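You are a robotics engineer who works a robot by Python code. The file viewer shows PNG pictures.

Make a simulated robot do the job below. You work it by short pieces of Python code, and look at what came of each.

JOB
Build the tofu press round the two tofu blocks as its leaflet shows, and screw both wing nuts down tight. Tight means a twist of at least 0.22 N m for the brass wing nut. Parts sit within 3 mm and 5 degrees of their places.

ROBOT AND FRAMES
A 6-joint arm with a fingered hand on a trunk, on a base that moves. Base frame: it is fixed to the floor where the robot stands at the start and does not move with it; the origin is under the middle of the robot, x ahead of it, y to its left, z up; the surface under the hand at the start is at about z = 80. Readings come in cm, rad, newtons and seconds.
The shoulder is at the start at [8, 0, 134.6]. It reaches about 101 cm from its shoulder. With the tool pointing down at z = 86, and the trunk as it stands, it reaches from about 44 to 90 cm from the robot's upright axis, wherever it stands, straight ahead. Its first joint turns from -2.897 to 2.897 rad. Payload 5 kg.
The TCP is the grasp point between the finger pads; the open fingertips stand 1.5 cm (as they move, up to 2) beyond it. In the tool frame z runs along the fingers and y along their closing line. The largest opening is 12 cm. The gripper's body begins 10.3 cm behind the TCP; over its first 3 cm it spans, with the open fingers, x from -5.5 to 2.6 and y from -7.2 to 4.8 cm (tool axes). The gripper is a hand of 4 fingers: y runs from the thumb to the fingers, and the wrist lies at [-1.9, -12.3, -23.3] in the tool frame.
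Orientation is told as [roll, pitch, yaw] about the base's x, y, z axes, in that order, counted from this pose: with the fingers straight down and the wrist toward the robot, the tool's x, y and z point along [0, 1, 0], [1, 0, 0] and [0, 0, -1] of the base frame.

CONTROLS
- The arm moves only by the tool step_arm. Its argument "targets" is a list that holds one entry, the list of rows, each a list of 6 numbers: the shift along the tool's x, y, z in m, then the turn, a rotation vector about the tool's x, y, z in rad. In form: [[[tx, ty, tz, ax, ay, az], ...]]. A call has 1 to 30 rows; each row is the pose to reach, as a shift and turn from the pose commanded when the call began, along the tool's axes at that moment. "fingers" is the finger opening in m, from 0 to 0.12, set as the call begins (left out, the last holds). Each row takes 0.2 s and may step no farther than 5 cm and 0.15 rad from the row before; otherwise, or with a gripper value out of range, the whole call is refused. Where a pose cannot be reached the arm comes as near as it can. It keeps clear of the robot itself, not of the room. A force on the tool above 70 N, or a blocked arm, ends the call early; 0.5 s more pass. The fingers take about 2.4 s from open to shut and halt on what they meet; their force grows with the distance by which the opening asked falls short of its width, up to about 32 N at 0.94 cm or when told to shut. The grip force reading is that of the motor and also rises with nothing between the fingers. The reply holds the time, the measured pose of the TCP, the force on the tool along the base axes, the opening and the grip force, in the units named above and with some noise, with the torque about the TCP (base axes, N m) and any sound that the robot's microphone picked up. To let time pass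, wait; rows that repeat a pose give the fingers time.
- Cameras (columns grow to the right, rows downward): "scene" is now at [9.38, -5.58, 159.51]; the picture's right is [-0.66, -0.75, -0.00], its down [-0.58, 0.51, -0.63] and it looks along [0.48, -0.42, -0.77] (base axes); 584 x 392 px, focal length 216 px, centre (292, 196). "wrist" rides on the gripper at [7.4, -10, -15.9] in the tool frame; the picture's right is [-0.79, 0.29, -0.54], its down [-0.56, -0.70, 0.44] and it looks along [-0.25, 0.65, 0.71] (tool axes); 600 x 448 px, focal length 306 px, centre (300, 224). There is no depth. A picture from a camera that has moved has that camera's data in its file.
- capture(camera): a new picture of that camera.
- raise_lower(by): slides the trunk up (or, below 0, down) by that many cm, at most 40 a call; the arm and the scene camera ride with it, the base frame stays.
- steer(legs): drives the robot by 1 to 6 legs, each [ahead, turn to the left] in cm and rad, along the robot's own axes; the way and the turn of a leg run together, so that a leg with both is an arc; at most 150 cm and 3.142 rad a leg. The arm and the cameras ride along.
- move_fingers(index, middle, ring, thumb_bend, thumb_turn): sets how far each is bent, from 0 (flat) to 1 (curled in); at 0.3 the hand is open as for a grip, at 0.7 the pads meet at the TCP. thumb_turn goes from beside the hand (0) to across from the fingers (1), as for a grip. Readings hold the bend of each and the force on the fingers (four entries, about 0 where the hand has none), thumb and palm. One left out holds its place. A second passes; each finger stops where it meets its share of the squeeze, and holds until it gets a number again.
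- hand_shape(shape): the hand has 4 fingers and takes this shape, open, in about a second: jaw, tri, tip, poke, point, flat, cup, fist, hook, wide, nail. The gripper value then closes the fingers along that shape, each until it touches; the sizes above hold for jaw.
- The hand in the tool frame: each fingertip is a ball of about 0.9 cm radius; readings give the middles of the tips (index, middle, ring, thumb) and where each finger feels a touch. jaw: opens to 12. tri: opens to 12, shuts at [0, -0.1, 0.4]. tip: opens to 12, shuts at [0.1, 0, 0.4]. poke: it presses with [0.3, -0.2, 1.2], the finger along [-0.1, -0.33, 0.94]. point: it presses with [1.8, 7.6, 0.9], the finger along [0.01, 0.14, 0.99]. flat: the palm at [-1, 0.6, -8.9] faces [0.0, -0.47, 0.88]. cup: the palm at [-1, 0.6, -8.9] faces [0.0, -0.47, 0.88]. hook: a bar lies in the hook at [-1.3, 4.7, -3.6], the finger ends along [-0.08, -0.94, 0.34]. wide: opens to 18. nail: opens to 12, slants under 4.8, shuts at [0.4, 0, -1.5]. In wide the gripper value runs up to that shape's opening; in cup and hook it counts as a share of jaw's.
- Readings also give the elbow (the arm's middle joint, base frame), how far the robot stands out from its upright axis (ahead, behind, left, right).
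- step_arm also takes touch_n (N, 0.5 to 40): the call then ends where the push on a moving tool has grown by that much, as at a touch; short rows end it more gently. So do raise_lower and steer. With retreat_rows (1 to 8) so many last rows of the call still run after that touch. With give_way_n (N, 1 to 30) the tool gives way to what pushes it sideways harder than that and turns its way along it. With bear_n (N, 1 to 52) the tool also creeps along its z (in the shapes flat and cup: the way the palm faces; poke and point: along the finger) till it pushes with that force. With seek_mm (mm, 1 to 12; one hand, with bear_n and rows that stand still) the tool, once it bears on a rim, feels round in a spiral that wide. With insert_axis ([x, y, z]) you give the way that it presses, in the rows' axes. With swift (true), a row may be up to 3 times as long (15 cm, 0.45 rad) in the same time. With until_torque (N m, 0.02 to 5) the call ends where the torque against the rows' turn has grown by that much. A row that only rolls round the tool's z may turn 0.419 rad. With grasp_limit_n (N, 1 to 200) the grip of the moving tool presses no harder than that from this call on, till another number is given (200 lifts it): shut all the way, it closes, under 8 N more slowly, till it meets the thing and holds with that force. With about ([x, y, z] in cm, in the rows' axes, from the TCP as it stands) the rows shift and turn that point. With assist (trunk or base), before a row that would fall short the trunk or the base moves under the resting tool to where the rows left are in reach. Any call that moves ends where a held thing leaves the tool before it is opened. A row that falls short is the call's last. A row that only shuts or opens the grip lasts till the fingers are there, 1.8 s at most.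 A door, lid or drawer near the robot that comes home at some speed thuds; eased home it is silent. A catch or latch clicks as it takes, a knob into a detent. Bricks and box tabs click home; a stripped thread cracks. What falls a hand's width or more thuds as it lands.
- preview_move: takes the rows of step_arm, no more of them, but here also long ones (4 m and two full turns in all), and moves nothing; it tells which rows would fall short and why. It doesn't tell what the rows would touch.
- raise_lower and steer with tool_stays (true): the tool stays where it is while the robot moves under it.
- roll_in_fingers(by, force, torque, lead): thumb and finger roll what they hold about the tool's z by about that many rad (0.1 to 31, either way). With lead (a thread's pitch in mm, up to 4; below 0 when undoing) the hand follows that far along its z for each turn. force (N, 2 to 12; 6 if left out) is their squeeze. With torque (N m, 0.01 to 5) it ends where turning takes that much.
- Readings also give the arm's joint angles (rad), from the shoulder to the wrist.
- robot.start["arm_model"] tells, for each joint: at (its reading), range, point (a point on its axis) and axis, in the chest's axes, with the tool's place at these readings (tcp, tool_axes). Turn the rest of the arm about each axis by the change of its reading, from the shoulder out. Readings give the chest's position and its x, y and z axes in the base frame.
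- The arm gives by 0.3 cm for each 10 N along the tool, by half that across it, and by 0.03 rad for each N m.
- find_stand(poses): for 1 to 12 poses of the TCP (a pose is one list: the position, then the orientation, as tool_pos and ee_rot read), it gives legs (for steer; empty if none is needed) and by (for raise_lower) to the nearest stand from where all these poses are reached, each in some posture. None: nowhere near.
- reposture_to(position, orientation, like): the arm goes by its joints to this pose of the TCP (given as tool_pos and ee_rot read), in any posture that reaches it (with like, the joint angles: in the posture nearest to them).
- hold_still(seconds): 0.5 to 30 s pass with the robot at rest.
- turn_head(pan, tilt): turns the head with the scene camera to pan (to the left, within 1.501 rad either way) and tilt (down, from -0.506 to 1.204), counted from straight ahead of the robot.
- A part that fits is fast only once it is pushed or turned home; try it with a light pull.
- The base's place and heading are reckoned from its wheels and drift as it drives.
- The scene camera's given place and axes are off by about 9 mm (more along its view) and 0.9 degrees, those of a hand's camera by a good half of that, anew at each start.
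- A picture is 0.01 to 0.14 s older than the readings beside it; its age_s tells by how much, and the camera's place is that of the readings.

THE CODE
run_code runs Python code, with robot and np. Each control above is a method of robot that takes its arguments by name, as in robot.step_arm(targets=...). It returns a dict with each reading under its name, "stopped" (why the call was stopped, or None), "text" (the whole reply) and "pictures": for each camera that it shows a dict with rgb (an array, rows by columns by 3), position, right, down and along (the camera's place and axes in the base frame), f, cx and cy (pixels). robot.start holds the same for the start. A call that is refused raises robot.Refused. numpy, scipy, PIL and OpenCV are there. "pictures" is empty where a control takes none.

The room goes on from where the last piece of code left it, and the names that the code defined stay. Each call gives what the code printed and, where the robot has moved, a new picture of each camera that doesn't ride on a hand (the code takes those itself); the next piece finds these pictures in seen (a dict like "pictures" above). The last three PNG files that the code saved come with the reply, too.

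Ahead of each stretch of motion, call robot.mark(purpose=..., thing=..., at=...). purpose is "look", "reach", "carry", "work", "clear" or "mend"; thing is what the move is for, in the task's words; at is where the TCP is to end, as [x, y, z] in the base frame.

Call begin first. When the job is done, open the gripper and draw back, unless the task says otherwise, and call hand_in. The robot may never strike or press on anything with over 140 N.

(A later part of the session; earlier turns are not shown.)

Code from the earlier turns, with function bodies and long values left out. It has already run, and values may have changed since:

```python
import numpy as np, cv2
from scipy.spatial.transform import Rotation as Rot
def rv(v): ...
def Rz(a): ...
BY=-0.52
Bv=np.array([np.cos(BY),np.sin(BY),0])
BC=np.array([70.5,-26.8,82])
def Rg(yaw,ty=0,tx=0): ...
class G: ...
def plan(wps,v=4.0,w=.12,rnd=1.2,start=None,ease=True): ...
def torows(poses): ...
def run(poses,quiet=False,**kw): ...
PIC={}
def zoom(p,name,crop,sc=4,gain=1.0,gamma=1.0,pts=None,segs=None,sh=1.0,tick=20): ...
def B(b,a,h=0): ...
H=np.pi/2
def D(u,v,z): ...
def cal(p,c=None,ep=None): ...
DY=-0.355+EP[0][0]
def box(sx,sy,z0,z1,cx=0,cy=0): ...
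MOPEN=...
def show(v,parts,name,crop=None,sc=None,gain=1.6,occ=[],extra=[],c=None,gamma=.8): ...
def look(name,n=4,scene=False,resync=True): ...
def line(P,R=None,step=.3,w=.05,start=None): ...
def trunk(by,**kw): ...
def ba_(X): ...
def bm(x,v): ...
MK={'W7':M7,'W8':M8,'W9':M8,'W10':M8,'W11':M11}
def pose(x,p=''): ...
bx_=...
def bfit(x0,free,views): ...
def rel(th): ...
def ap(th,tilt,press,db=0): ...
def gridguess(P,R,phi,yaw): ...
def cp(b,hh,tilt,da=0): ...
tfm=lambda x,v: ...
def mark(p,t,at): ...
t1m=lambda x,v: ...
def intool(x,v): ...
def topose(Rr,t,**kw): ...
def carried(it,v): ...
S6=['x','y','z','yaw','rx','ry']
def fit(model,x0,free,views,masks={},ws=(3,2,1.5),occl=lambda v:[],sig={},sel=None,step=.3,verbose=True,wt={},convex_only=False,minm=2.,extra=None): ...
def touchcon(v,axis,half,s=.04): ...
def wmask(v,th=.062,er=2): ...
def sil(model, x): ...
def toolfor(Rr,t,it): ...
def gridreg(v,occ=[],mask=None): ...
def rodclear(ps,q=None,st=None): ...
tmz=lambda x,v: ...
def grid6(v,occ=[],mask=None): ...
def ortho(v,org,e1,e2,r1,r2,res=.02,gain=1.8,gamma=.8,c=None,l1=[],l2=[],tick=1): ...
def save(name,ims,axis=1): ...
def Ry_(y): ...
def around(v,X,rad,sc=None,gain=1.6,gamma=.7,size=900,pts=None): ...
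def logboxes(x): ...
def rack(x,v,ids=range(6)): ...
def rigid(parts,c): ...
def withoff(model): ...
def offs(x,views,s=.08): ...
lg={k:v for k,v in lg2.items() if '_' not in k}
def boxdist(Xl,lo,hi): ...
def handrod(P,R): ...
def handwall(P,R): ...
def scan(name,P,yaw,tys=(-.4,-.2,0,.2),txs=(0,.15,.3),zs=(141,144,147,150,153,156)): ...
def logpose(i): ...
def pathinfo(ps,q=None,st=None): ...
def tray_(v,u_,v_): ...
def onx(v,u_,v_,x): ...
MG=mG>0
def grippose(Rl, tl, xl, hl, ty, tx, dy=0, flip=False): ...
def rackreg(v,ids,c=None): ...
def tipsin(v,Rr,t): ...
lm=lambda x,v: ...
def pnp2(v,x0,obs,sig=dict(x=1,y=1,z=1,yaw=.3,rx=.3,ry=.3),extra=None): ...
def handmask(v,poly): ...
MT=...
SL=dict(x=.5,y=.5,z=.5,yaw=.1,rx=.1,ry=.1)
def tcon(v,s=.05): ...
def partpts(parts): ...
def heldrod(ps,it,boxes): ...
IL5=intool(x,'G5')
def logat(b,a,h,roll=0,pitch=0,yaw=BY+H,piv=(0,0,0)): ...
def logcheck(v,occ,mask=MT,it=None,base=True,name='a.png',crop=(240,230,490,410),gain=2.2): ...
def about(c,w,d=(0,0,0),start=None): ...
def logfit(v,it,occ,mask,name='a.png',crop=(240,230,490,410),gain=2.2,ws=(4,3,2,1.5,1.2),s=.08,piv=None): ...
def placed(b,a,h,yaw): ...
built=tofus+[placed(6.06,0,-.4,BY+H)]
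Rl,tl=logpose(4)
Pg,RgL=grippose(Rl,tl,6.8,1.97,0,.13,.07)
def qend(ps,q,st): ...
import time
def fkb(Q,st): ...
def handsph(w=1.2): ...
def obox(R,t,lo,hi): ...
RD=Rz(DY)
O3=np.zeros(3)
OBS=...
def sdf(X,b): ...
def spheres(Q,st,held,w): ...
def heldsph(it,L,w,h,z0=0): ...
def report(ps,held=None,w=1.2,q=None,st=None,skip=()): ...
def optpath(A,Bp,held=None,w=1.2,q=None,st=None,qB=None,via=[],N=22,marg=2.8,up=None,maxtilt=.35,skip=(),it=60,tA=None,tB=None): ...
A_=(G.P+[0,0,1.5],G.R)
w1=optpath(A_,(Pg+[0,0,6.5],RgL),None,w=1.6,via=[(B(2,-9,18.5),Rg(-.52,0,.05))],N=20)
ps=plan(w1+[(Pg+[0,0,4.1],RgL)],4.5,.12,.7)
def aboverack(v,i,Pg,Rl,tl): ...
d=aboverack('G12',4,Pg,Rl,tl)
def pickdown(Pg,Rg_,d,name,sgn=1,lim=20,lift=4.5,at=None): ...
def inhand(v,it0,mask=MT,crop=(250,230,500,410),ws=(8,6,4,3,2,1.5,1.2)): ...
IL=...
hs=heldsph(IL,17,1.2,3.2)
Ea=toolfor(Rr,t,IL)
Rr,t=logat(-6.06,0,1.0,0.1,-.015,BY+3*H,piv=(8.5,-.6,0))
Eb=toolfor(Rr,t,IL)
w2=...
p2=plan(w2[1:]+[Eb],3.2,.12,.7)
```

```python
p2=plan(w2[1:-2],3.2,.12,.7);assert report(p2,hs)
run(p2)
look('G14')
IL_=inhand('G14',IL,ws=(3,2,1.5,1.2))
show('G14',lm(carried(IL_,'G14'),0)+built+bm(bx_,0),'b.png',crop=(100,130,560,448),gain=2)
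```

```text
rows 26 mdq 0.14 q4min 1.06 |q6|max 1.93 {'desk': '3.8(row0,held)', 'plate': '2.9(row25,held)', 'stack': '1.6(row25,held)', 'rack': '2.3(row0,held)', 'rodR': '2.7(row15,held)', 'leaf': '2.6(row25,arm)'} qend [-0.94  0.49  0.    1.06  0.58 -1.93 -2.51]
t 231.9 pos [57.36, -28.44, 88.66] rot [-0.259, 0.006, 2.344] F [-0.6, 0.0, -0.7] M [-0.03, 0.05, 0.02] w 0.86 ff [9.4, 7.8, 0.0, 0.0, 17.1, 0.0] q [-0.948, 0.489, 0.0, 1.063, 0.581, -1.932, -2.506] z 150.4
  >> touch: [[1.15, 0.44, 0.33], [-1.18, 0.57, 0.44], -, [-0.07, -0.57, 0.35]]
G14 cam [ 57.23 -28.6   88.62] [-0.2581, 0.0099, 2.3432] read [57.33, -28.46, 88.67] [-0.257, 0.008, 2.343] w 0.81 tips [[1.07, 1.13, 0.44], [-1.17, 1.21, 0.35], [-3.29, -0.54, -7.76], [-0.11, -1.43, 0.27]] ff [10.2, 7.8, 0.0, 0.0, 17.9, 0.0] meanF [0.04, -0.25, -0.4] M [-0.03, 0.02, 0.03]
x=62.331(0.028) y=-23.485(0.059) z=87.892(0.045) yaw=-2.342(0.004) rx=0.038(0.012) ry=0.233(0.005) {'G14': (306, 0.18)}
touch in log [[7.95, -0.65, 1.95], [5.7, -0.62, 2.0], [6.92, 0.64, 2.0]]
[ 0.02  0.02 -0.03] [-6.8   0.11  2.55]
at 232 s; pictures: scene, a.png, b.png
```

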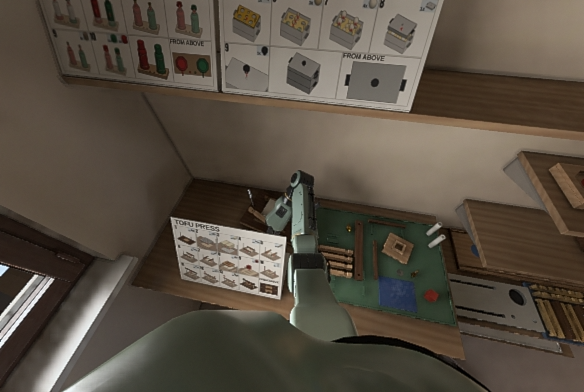

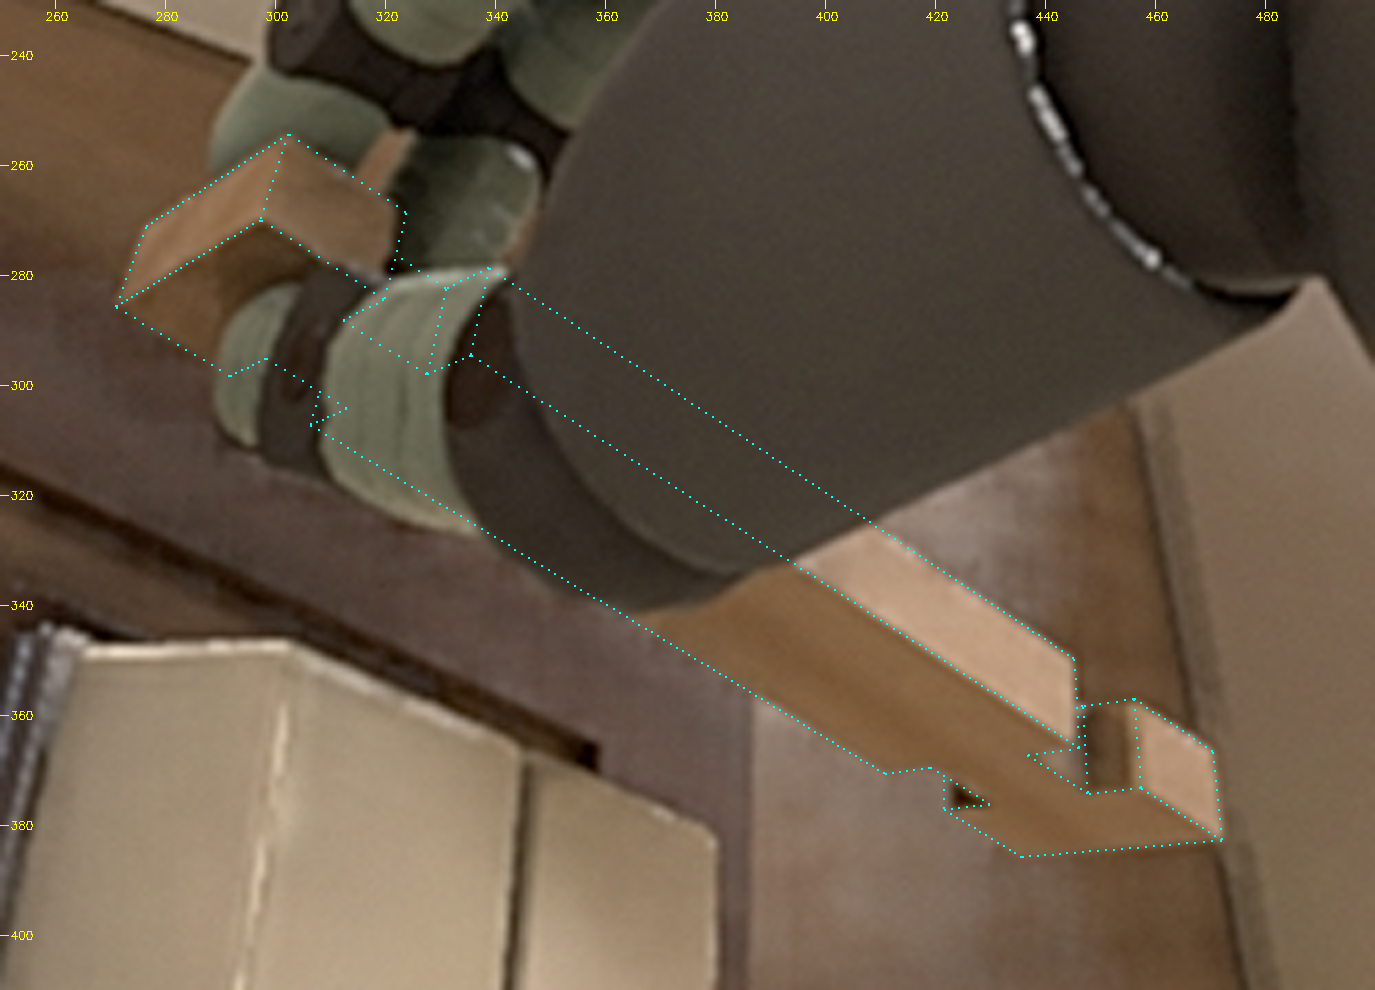

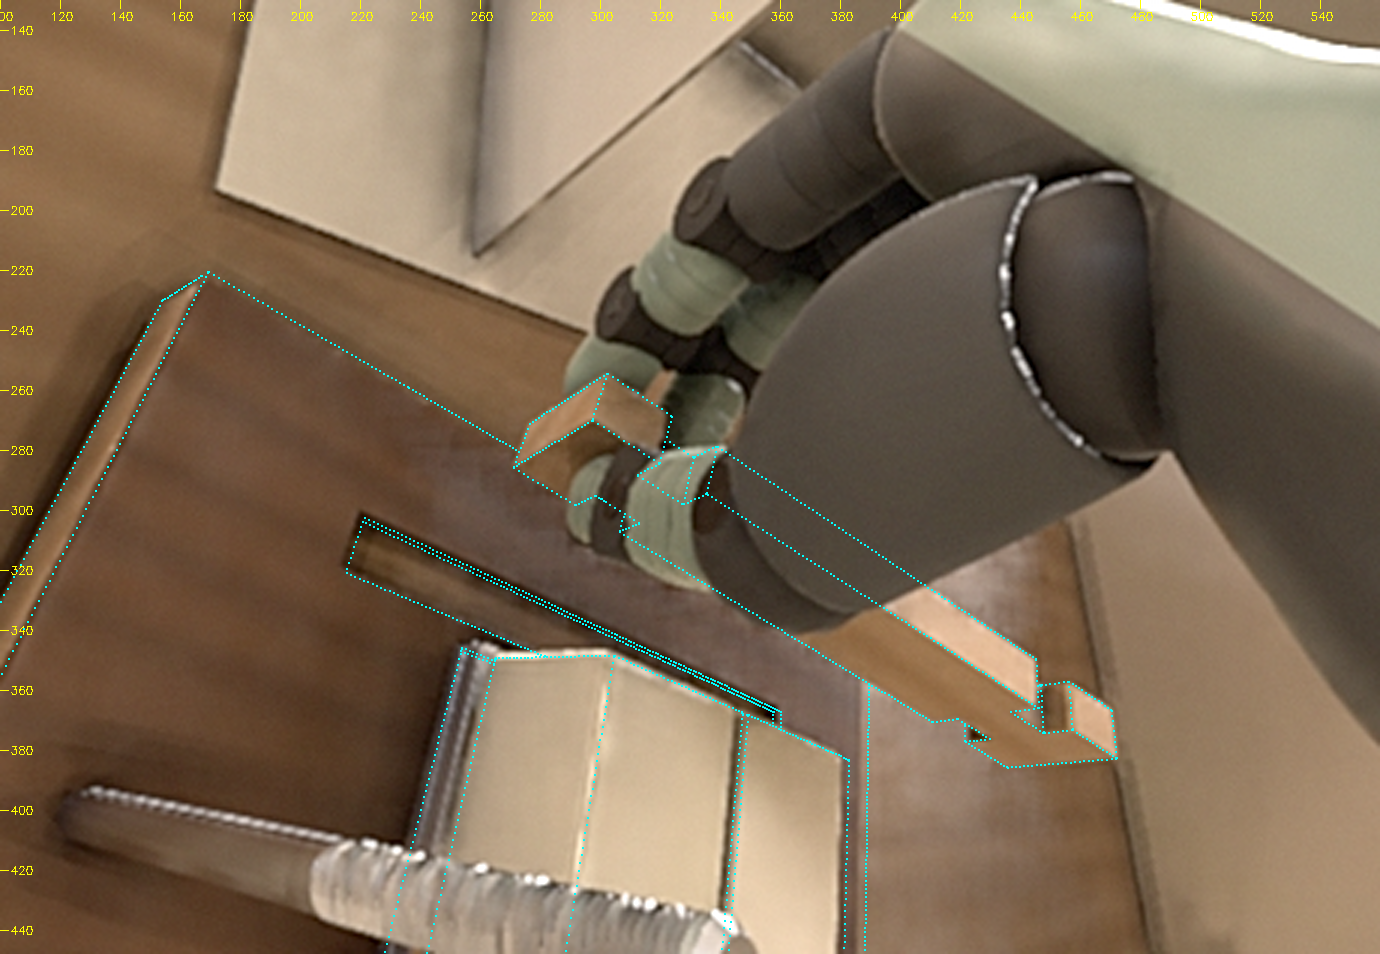

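```python
def basereg(v,occ,mask,free=['x','y','yaw'],ws=(4,3,2,1.5,1.2)):
    xb=fit(bm,bx_,free,[v],{v:mask|MG},ws=ws,occl=lambda v:occ,sig=dict(x=.25,y=.25,z=.15,yaw=.008));off=pose(xb)[1]-pose(bx_)[1]
    print('base off',ba_(BC+off),round(xb['yaw']-bx_['yaw'],4));return xb,off
xb,off=basereg('G14',built+lm(carried(IL_,'G14'),0),MT,['x','y','z','yaw'])
xb,off=basereg('G14',built+lm(carried(IL_,'G14'),0),MT)
IL=IL_;hs=heldsph(IL,17,1.2,3.2)
Rr,t=logat(-6.45,0,2.6,0.15,0.03,BY+3*H);Ea=toolfor(Rr,t+off,IL)
Rr,t=logat(-6.06,0,.75,0.1,-.015,BY+3*H,piv=(8.5,-.6,0));Eb=toolfor(Rr,t+off,IL)
p3=plan([Ea,Eb],1.5,.06,.6);assert report(p3,hs)
run(p3,touch_n=2.5)
look('G15')
GP=np.array([6.85,0,2.0])
x,off=logfit('G15',IL,built,MT,crop=(180,210,500,430),ws=(2,1.5,1.2),s=.04)
```

```text
x=67.612(0.024) y=-28.545(0.048) z=82.609(0.096) yaw=-0.609(0.003) {'G14': (249, 0.48)}
base off [-0.19  0.01 -0.17] 0.0011
x=67.656(0.020) y=-28.583(0.022) yaw=-0.608(0.003) {'G14': (216, 0.28)}
base off [-0.13  0.01  0.  ] 0.0024
rows 7 mdq 0.15 q4min 0.71 |q6|max 1.94 {'desk': '1.7(row6,held)', 'plate': '0.3(row6,held)', 'stack': '0.8(row6,held)', 'rodR': '2.6(row6,hand5)', 'leaf': '1.9(row3,arm)'} qend [-1.04  0.66  0.    0.71  0.31 -1.85 -2.58]
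t 234.7 pos [58.71, -30.62, 85.98] rot [-0.013, 0.077, 2.503] F [0.1, 0.0, 0.8] M [0.0, 0.0, -0.02] w 0.81 ff [10.1, 7.8, 0.0, 0.1, 17.9, 0.1] q [-1.037, 0.672, 0.0, 0.691, 0.305, -1.843, -2.585] z 150.4
  >> touch: [[1.07, 0.45, 0.39], [-1.23, 0.54, 0.42], -, [0.03, -0.72, 0.23]]
G15 cam [ 58.52 -30.66  85.95] [-0.0127, 0.0808, 2.5047] read [58.7, -30.6, 85.98] [-0.013, 0.077, 2.503] w 0.81 tips [[1.07, 1.13, 0.44], [-1.17, 1.21, 0.35], [-3.29, -0.54, -7.76], [-0.11, -1.43, 0.27]] ff [10.2, 7.7, 0.1, 0.1, 17.9, 0.1] meanF [0.38, -0.01, -0.19] M [-0.04, -0.01, 0.01]
x=62.614(0.036) y=-25.212(0.036) z=83.458(0.028) yaw=-2.168(0.003) rx=0.101(0.016) ry=-0.019(0.004) {'G15': (286, 0.17)}
x=67.875(0.036) y=-28.725(0.027) yaw=-0.610(0.002) {'G15': (189, 0.28)}
base off [ 0.12 -0.01  0.  ] -0.0014
ends (b,a,h) [[-6.24, -8.63, 0.84], [-6.41, 8.37, 0.51]] roll 0.101
at 235 s; pictures: scene, a.png
```

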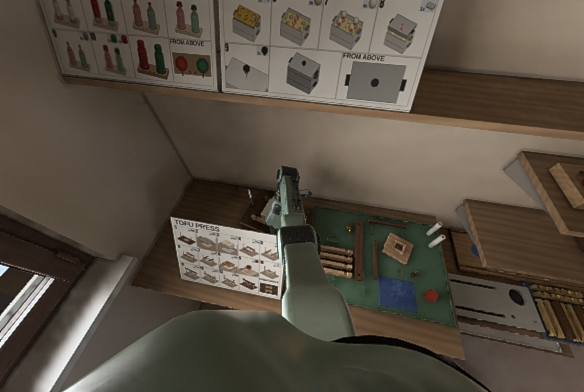

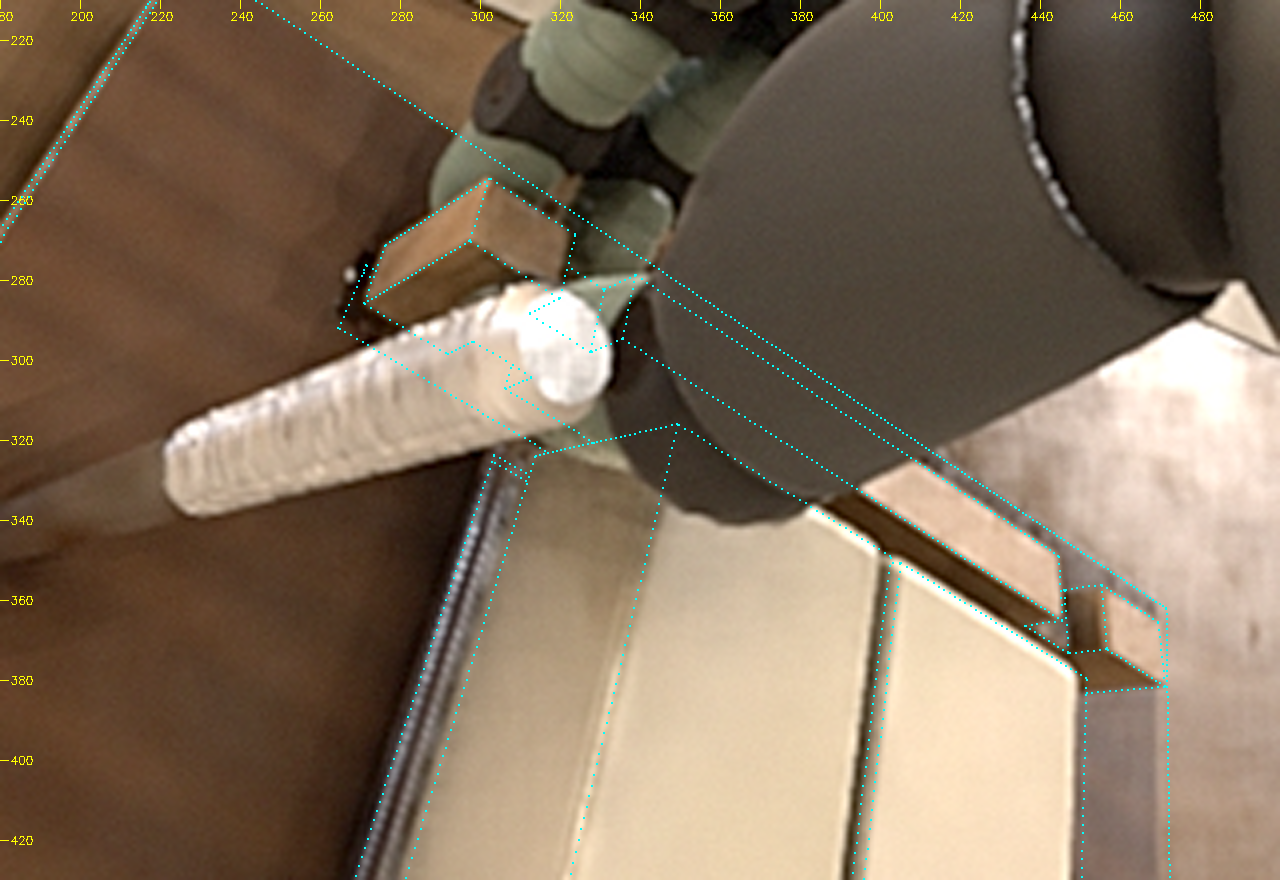

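```python
zoom(PIC['G15'],'a.png',(100,130,560,448),3,1.6,.7)
zoom(PIC['G15'],'b.png',(240,240,350,340),10,2.6,.7)
```

```text
at 235 s; pictures: a.png, b.png
```

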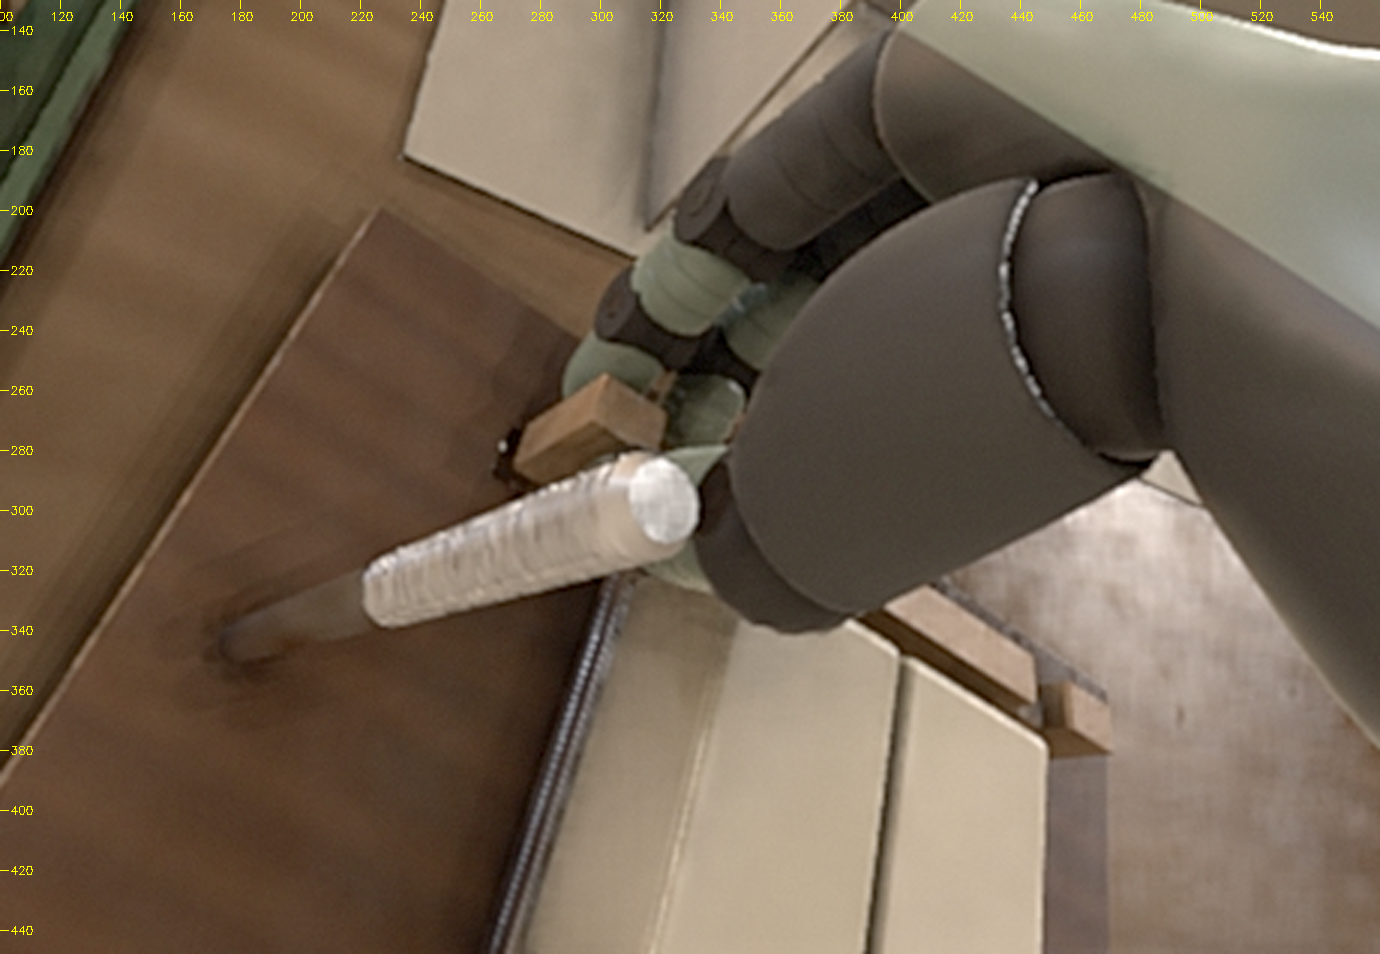

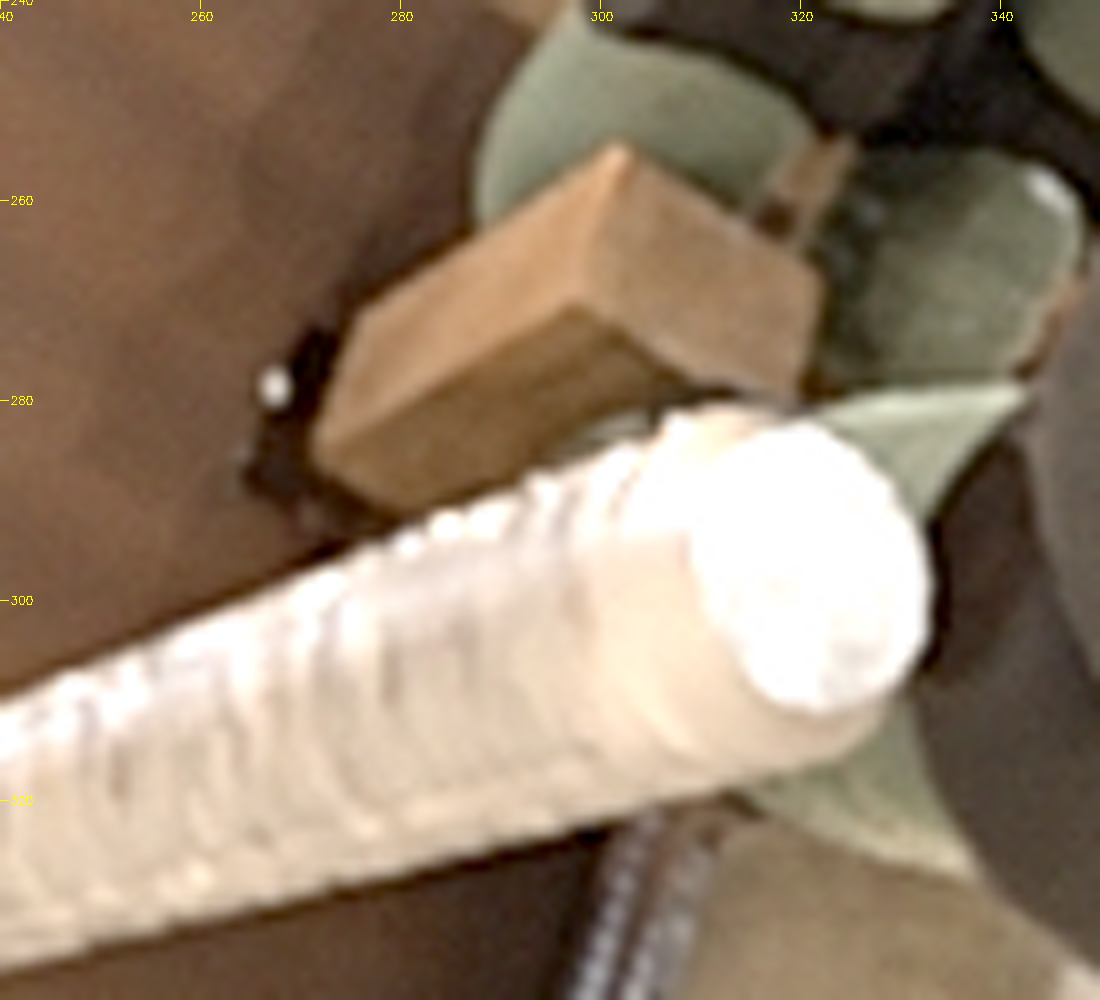

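```python
def billboard(v,xy,d,z0,z1):
    c=cal(PIC[v])['position'];a=np.arctan2(xy[1]-c[1],xy[0]-c[0])
    return (Rz(a),np.array([xy[0],xy[1],0.]),[box(.02,d,z0,z1)])
PR=dict(bx_);PR.update(tL=9.3,tW=4.5,tz=4.85,t1a=-2.42,t1b=0.,t2a=2.35,t2b=0.,ra=11.83,rd=.8,rz0=7.,rz1=13.8,gz=1.02,gw=9.6)
PLACED=[]   # (first view index, b,a,h,yaw,boxes)
def pressparts(x,v,logs=None):
    Rb,tb=pose(x);o=bm(x,v)
    o+=[(Rb,tb,[box(x['tL'],x['tW'],x['gz'],x['tz'],x['t%db'%k],x['t%da'%k])]) for k in(1,2)]
    o+=[(Rb,tb,[box(x['gw'],x['gw'],0,x['gz'])])]
    o+=[billboard(v,(tb+Rb@[0,s_*x['ra'],0])[:2],x['rd'],tb[2]+x['rz0']+.3,tb[2]+x['rz1']-.6) for s_ in(-1,1)]
    vi=list(PIC).index(v)
    o+=[(Rb@Rz(yw),tb+Rb@[b,a,h],bxs) for v0,b,a,h,yw,bxs in PLACED if vi>=list(PIC).index(v0)]
    return o
PLACED.append(('G11',6.06,0,-.4,H,logboxes(lg)))
def vwarp(parts,x,v):
    t=np.array([x.get('%s_%s'%(v,k),0) for k in 'xyz']);Q=rv([x.get('%s_%s'%(v,k),0) for k in('i','j','k')]);c=PIC[v]['tool'][0]
    return [(Q@p[0],Q@(p[1]-c)+c+t,p[2]) for p in parts]
pressm=lambda x,v:vwarp(pressparts(x,v),x,v)
def rodsel(v,k,X,A): return (A==2) if k in(4,5) else np.ones(len(X),bool)
def offs6(x,views,s=.12,sr=.003):
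    x=dict(x);sg_={}
    for v in views:
        for k in 'xyzijk': x.setdefault('%s_%s'%(v,k),0.);sg_['%s_%s'%(v,k)]=s if k in 'xyz' else sr
    return x,list(sg_),sg_
HELD={'G5':IL5,'G6':IL5,'G14':IL,'G15':IL}
occl=lambda v:lm(carried(HELD[v],v),0) if v in HELD else []
vs=['T14','G1','G5','G6','G11','G14','G15']
MP={v:MG|MT for v in vs};MP['T14']=MOPEN
x,ks,s2=offs6(PR,vs)
x['G15_x'],x['G15_y']=(-.15*Bv)[:2];x['G14_x'],x['G14_y']=(-.15*Bv)[:2]
fr=['x','y','z','yaw','W','L','tL','tW','tz','t1a','t1b','t2a','t2b','ra','rd','gb','grl','grw']
s1={k:.1 for k in fr};s1['yaw']=.003
t0=time.time()
xj=fit(pressm,x,fr+ks,vs,MP,ws=(3,2,1.5),sig={**s1,**s2},occl=occl,sel=rodsel,step=.4);print(time.time()-t0)
show('G15',pressm(xj,'G15'),'a.png',crop=(100,130,560,448),occ=occl('G15'));show('G14',pressm(xj,'G14'),'b.png',crop=(80,130,540,448),occ=occl('G14'));show('G6',pressm(xj,'G6'),'c.png',crop=(100,130,560,448),occ=occl('G6'))
```

```text
x=67.786(0.042) y=-28.709(0.043) z=82.736(0.054) yaw=-0.610(0.001) W=20.143(0.046) L=28.189(0.045) tL=9.354(0.038) tW=4.500(0.024) tz=4.824(0.027) t1a=-2.445(0.023) t1b=0.007(0.023) t2a=2.310(0.022) t2b=0.007(0.025) ra=11.828(0.025) rd=0.821(0.013) gb=6.110(0.020) grl=17.134(0.073) grw=1.343(0.030) T14_x=-0.009(0.046) T14_y=-0.033(0.055) T14_z=0.061(0.059) T14_i=-0.000(0.002) T14_j=-0.000(0.002) T14_k=-0.000(0.002) G1_x=0.126(0.060) G1_y=0.021(0.051) G1_z=-0.033(0.068) G1_i=0.000(0.002) G1_j=-0.001(0.002) G1_k=-0.001(0.002) G5_x=-0.001(0.048) G5_y=0.002(0.057) G5_z=-0.080(0.058) G5_i=-0.001(0.003) G5_j=0.001(0.002) G5_k=-0.000(0.002) G6_x=-0.043(0.048) G6_y=0.045(0.054) G6_z=0.056(0.055) G6_i=-0.000(0.002) G6_j=-0.001(0.002) G6_k=0.000(0.002) G11_x=-0.024(0.048) G11_y=-0.071(0.058) G11_z=0.004(0.061) G11_i=-0.001(0.002) G11_j=-0.000(0.002) G11_k=0.001(0.002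) G14_x=-0.117(0.047) G14_y=0.071(0.056) G14_z=-0.043(0.057) G14_i=-0.000(0.003) G14_j=0.001(0.002) G14_k=0.001(0.002) G15_x=-0.132(0.048) G15_y=0.074(0.058) G15_z=-0.029(0.055) G15_i=-0.001(0.003) G15_j=-0.000(0.002) G15_k=-0.000(0.002) {'T14': (747, 0.33), 'G1': (494, 0.38), 'G5': (344, 0.24), 'G6': (254, 0.35), 'G11': (466, 0.24), 'G14': (357, 0.35), 'G15': (297, 0.33)}
25.35699701309204
at 235 s; pictures: a.png, b.png, c.png
```

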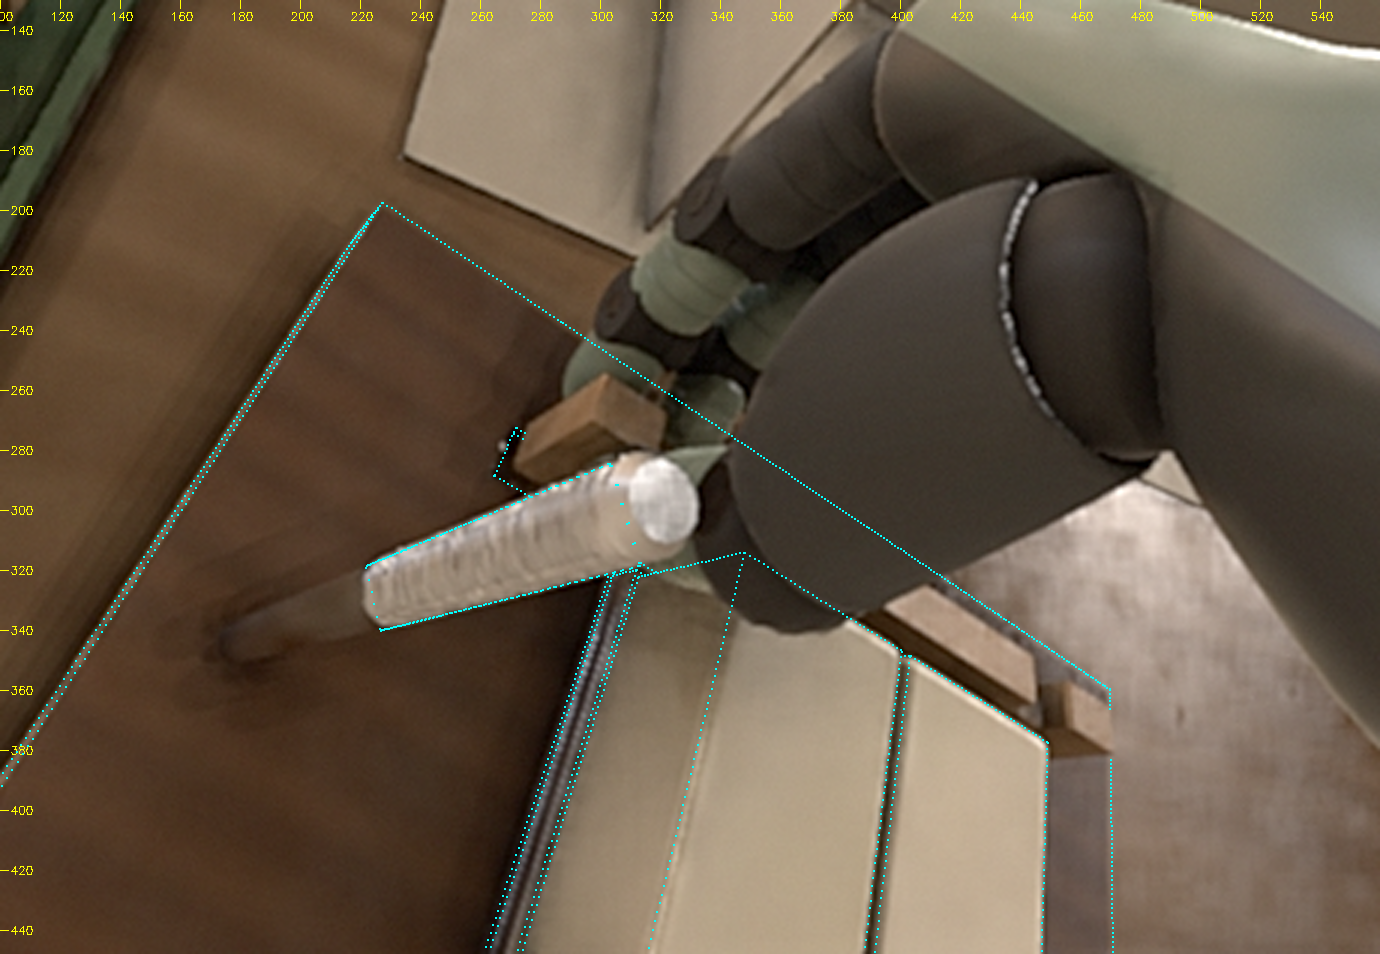

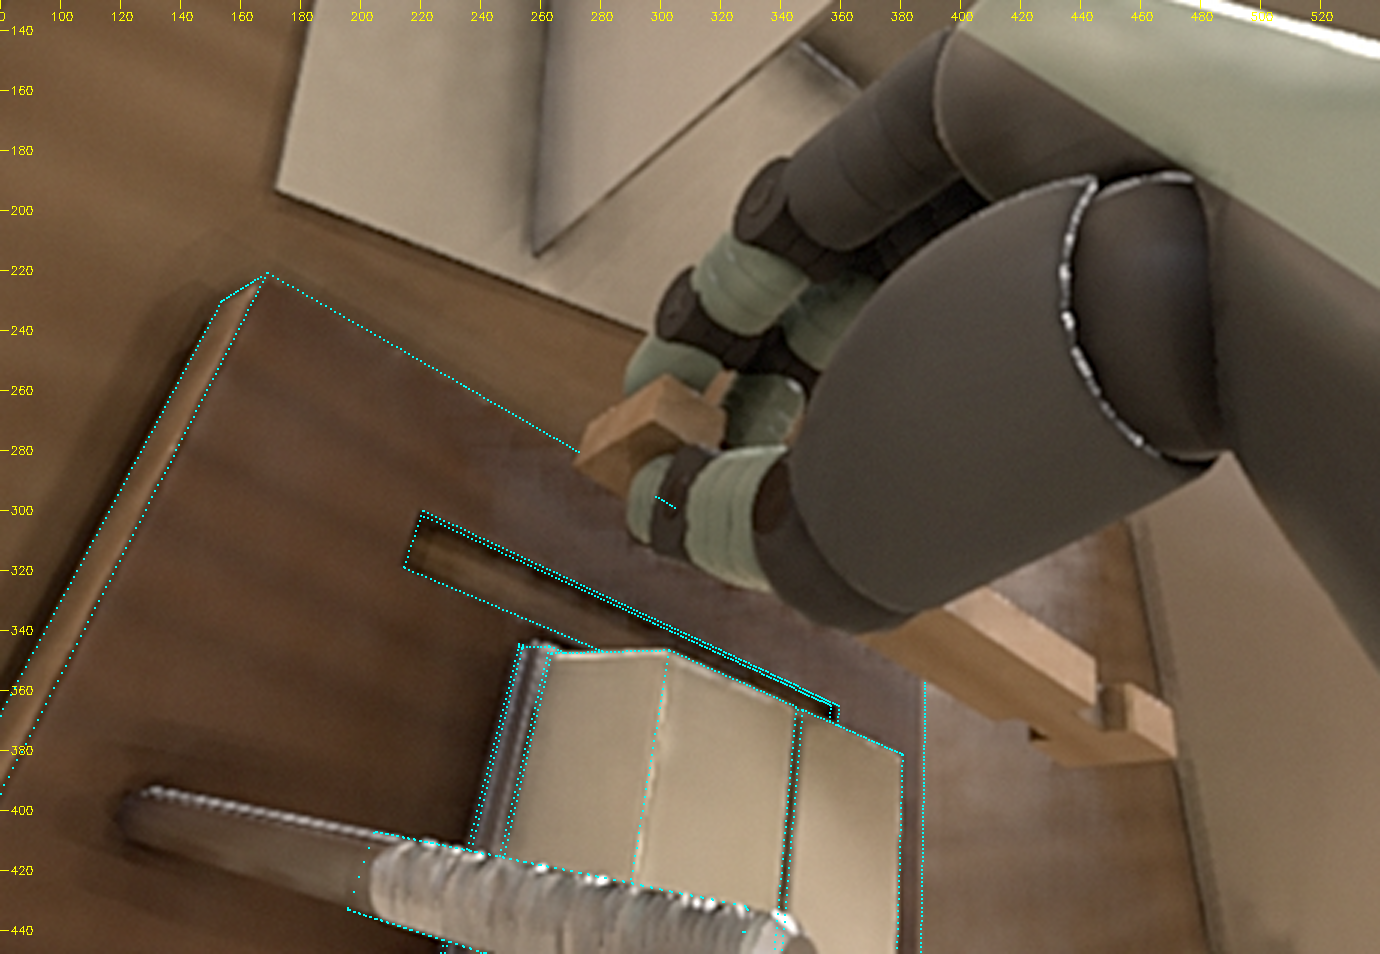

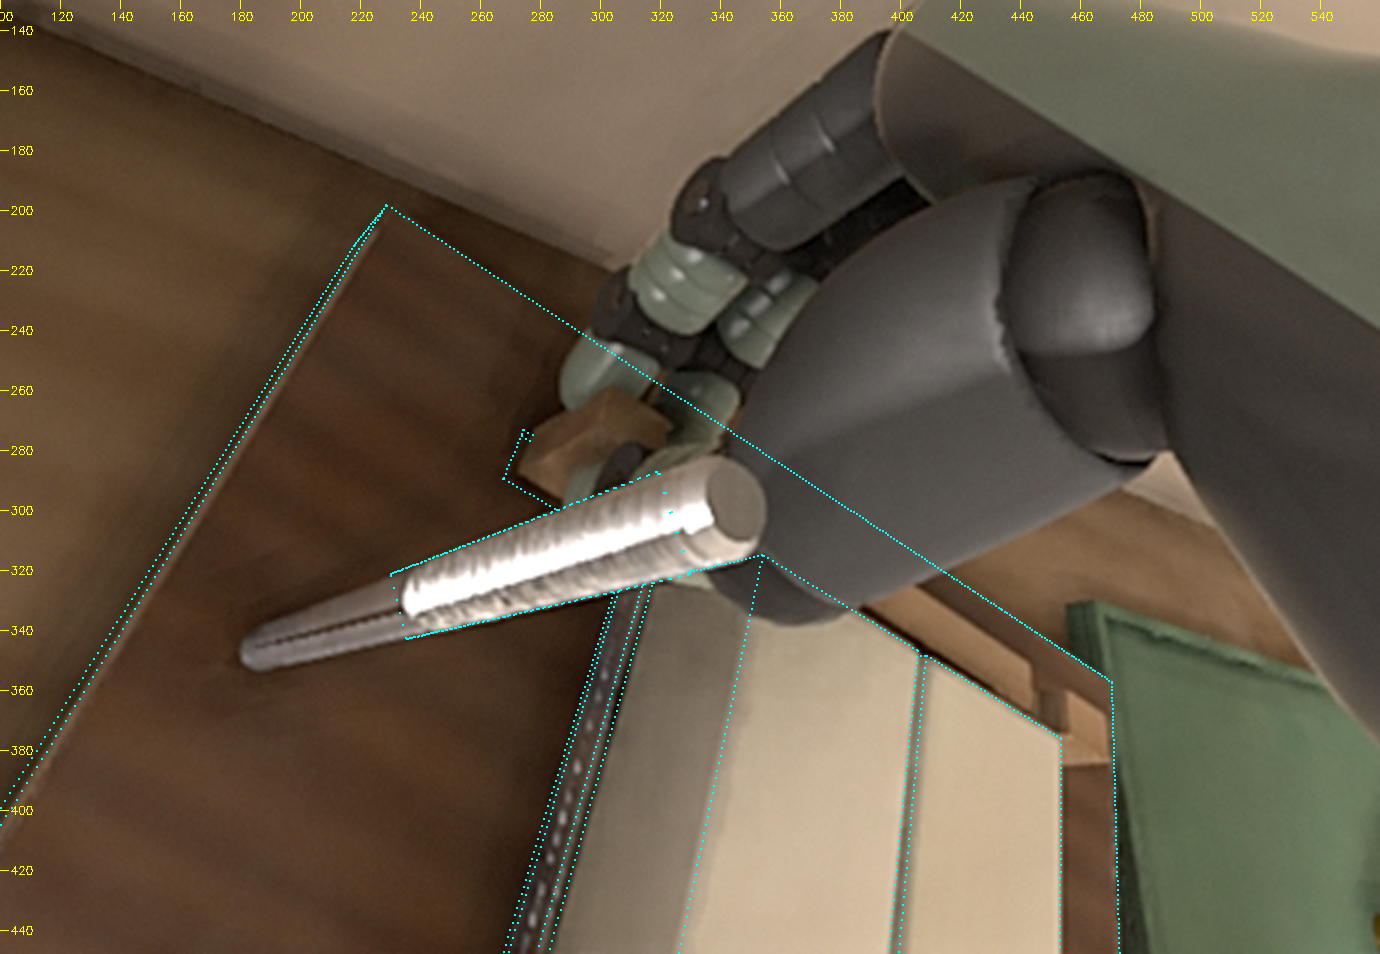

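```python
PR={k:v for k,v in xj.items() if '_' not in k};PR.update(gb=6.09,rz0=7.4)
def pressreg(v,occ,mask=None,ws=(4,3,2,1.5,1.2),init=None,verbose=True):
    x,ks,s2=offs6(PR,[v],.15,.003)
    if init is not None:
        for k,c in zip('xyz',init): x['%s_%s'%(v,k)]=c
    x=fit(pressm,x,ks,[v],{v:MG|MT if mask is None else mask},ws=ws,sig=s2,occl=lambda v:occ,sel=rodsel,step=.25,verbose=verbose)
    Rb,tb=vwarp([(*pose(PR),None)],x,v)[0][:2];G.reg=(Rb,tb);G.regoff=np.array([x['%s_%s'%(v,k)] for k in 'xyz']);return x
def inpress(Rr,t): Rb,tb=G.reg;return Rb.T@Rr,Rb.T@(t-tb)
def logat(b,a,h,roll=0,pitch=0,yaw=H,piv=(0,0,0),dyaw=0):
    Rb,tb=G.reg;R0_=Rz(yaw);Rr=R0_@Rz(dyaw)@rv([roll,0,0])@rv([0,pitch,0]);piv=np.array(piv,float)
    return Rb@Rr,tb+Rb@(np.array([b,a,h])+R0_@piv-Rr@piv)
def logfit(v,it,mask=MT,name='a.png',crop=(180,210,500,430),gain=2.,ws=(3,2,1.5,1.2),s=.05,model=None,init=None,sr=(.02,.03,.02)):
    model=model or lm
    MK[v]=mask;x0=carried(it,v);xp=pressreg(v,model(x0,0),mask|MG,init=init);parts=pressm(xp,v)
    x=fit(model,x0,S6,[v],MK,ws=ws,sig=dict(x=.3,y=.3,z=.3,yaw=sr[0],rx=sr[1],ry=sr[2]),step=.12,occl=lambda v:parts,extra=lambda y:(pose(y)[1]+pose(y)[0]@GP-pose(x0)[1]-pose(x0)[0]@GP)/s)
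    Rr,t=inpress(*pose(x));print('ends +x,-x (b,a,h)',np.round(t+np.array([[8.5,0,0],[-8.5,0,0]])@Rr.T,2).tolist(),'roll %.3f'%topose(Rr,t)['rx'])
    i2=intool(x,v);print('in-hand change',Rot.from_matrix(it[0].T@i2[0]).as_rotvec().round(3),(i2[1]+i2[0]@GP-it[1]-it[0]@GP).round(2))
    show(v,model(x,0)+parts,name,crop=crop,gain=gain);return x,i2
x,i2=logfit('G15',IL,init=[-.13,.07,-.03])
```

```text
G15_x=-0.133(0.018) G15_y=0.068(0.028) G15_z=-0.032(0.028) G15_i=-0.001(0.003) G15_j=-0.001(0.002) G15_k=0.000(0.002) {'G15': (454, 0.32)}
x=62.616(0.034) y=-25.214(0.039) z=83.458(0.032) yaw=-2.168(0.003) rx=0.102(0.015) ry=-0.019(0.004) {'G15': (285, 0.16)}
ends +x,-x (b,a,h) [[-6.01, -8.57, 0.92], [-6.18, 8.42, 0.6]] roll 0.100
in-hand change [ 0.   -0.    0.01] [ 0.   -0.01  0.01]
at 235 s; pictures: a.png
```

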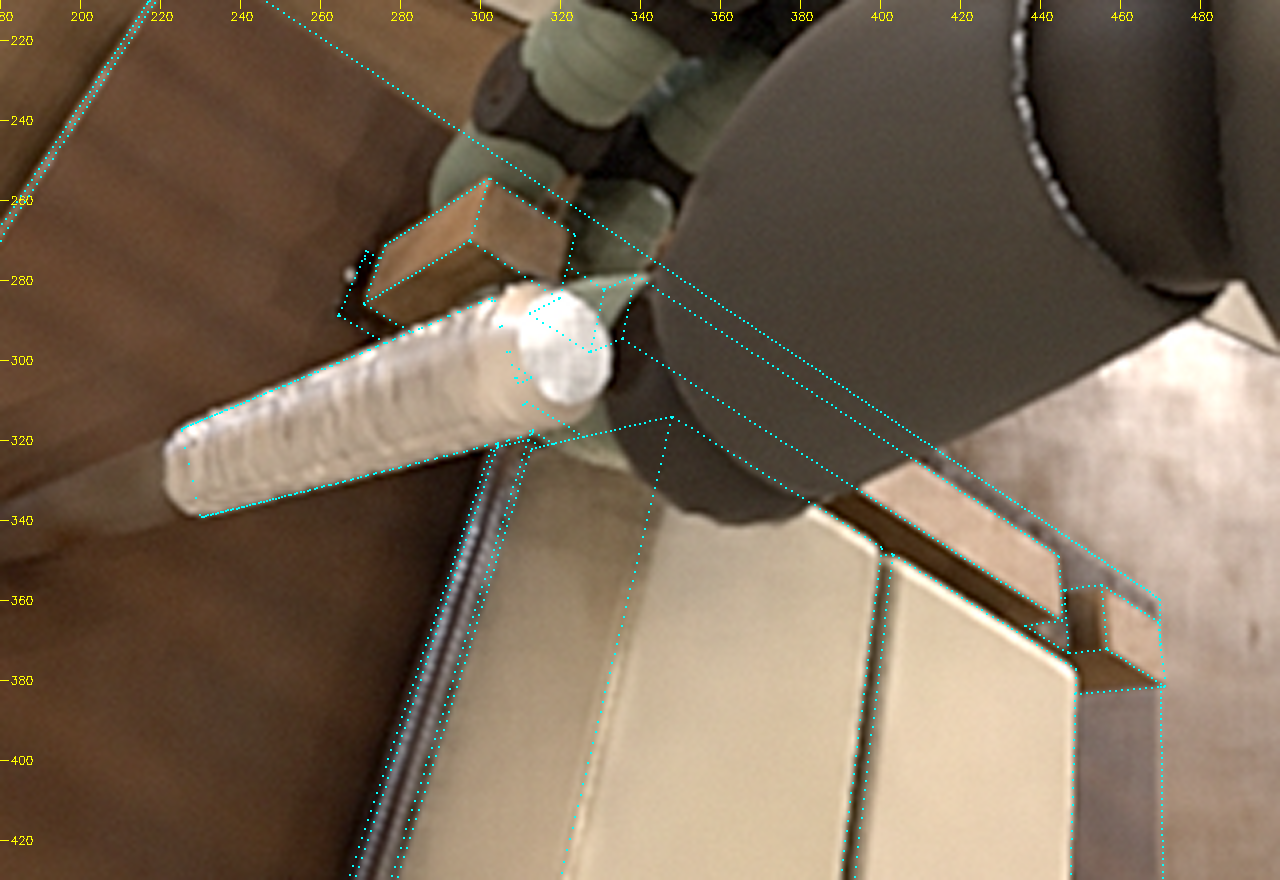

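```python
IL=i2
Rr,t=logat(-6.06,-.01,.45,.1,-.018,3*H,piv=(8.5,-.6,0));E1=toolfor(Rr,t,IL)
Rr,t=logat(-6.06,-.01,.08,.1,-.018,3*H,piv=(8.5,-.6,0));E2=toolfor(Rr,t,IL)
ps=line(*E1,step=.15)+line(*E2,step=.12,start=E1);assert report(ps,hs)
run(ps,touch_n=2.)
look('G16')
x,i2=logfit('G16',IL,init=G.regoff)
zoom(PIC['G16'],'b.png',(240,240,350,340),10,2.6,.7)
```

```text
rows 7 mdq 0.02 q4min 0.67 |q6|max 1.85 {'desk': '1.0(row6,held)', 'plate': '-0.4(row6,held)', 'stack': '0.7(row6,held)', 'rodR': '2.5(row0,hand5)', 'leaf': '3.1(row2,arm)'} qend [-1.03  0.67  0.    0.67  0.31 -1.82 -2.58]
t 237.0 pos [58.67, -30.47, 85.05] rot [-0.016, 0.075, 2.489] F [-1.3, -0.4, 0.6] M [0.02, 0.02, -0.02] w 0.79 ff [9.9, 7.9, 0.0, 0.1, 17.8, 0.0] q [-1.035, 0.689, 0.0, 0.63, 0.312, -1.799, -2.587] z 150.4
  >> touch: [[0.97, 0.37, 0.43], [-1.13, 0.47, 0.46], -, [-0.01, -0.73, 0.3]]
G16 cam [ 58.58 -30.59  85.08] [-0.016, 0.0779, 2.4887] read [58.7, -30.47, 85.06] [-0.016, 0.075, 2.489] w 0.79 tips [[1.03, 1.07, 0.36], [-1.13, 1.23, 0.36], [-3.29, -0.54, -7.76], [-0.18, -1.46, 0.31]] ff [9.7, 8.1, 0.0, 0.0, 17.7, 0.1] meanF [-0.18, -0.33, -0.29] M [-0.03, -0.02, -0.02]
G16_x=-0.114(0.020) G16_y=0.062(0.024) G16_z=-0.052(0.026) G16_i=-0.002(0.002) G16_j=-0.001(0.002) G16_k=-0.001(0.002) {'G16': (443, 0.28)}
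x=62.810(0.043) y=-25.175(0.044) z=82.710(0.038) yaw=-2.188(0.004) rx=0.086(0.020) ry=0.000(0.005) {'G16': (248, 0.27)}
ends +x,-x (b,a,h) [[-6.04, -8.43, 0.02], [-5.93, 8.57, 0.05]] roll 0.084
in-hand change [-0.01  0.02 -0.  ] [-0.01 -0.03  0.01]
at 237 s; pictures: scene, a.png, b.png
```

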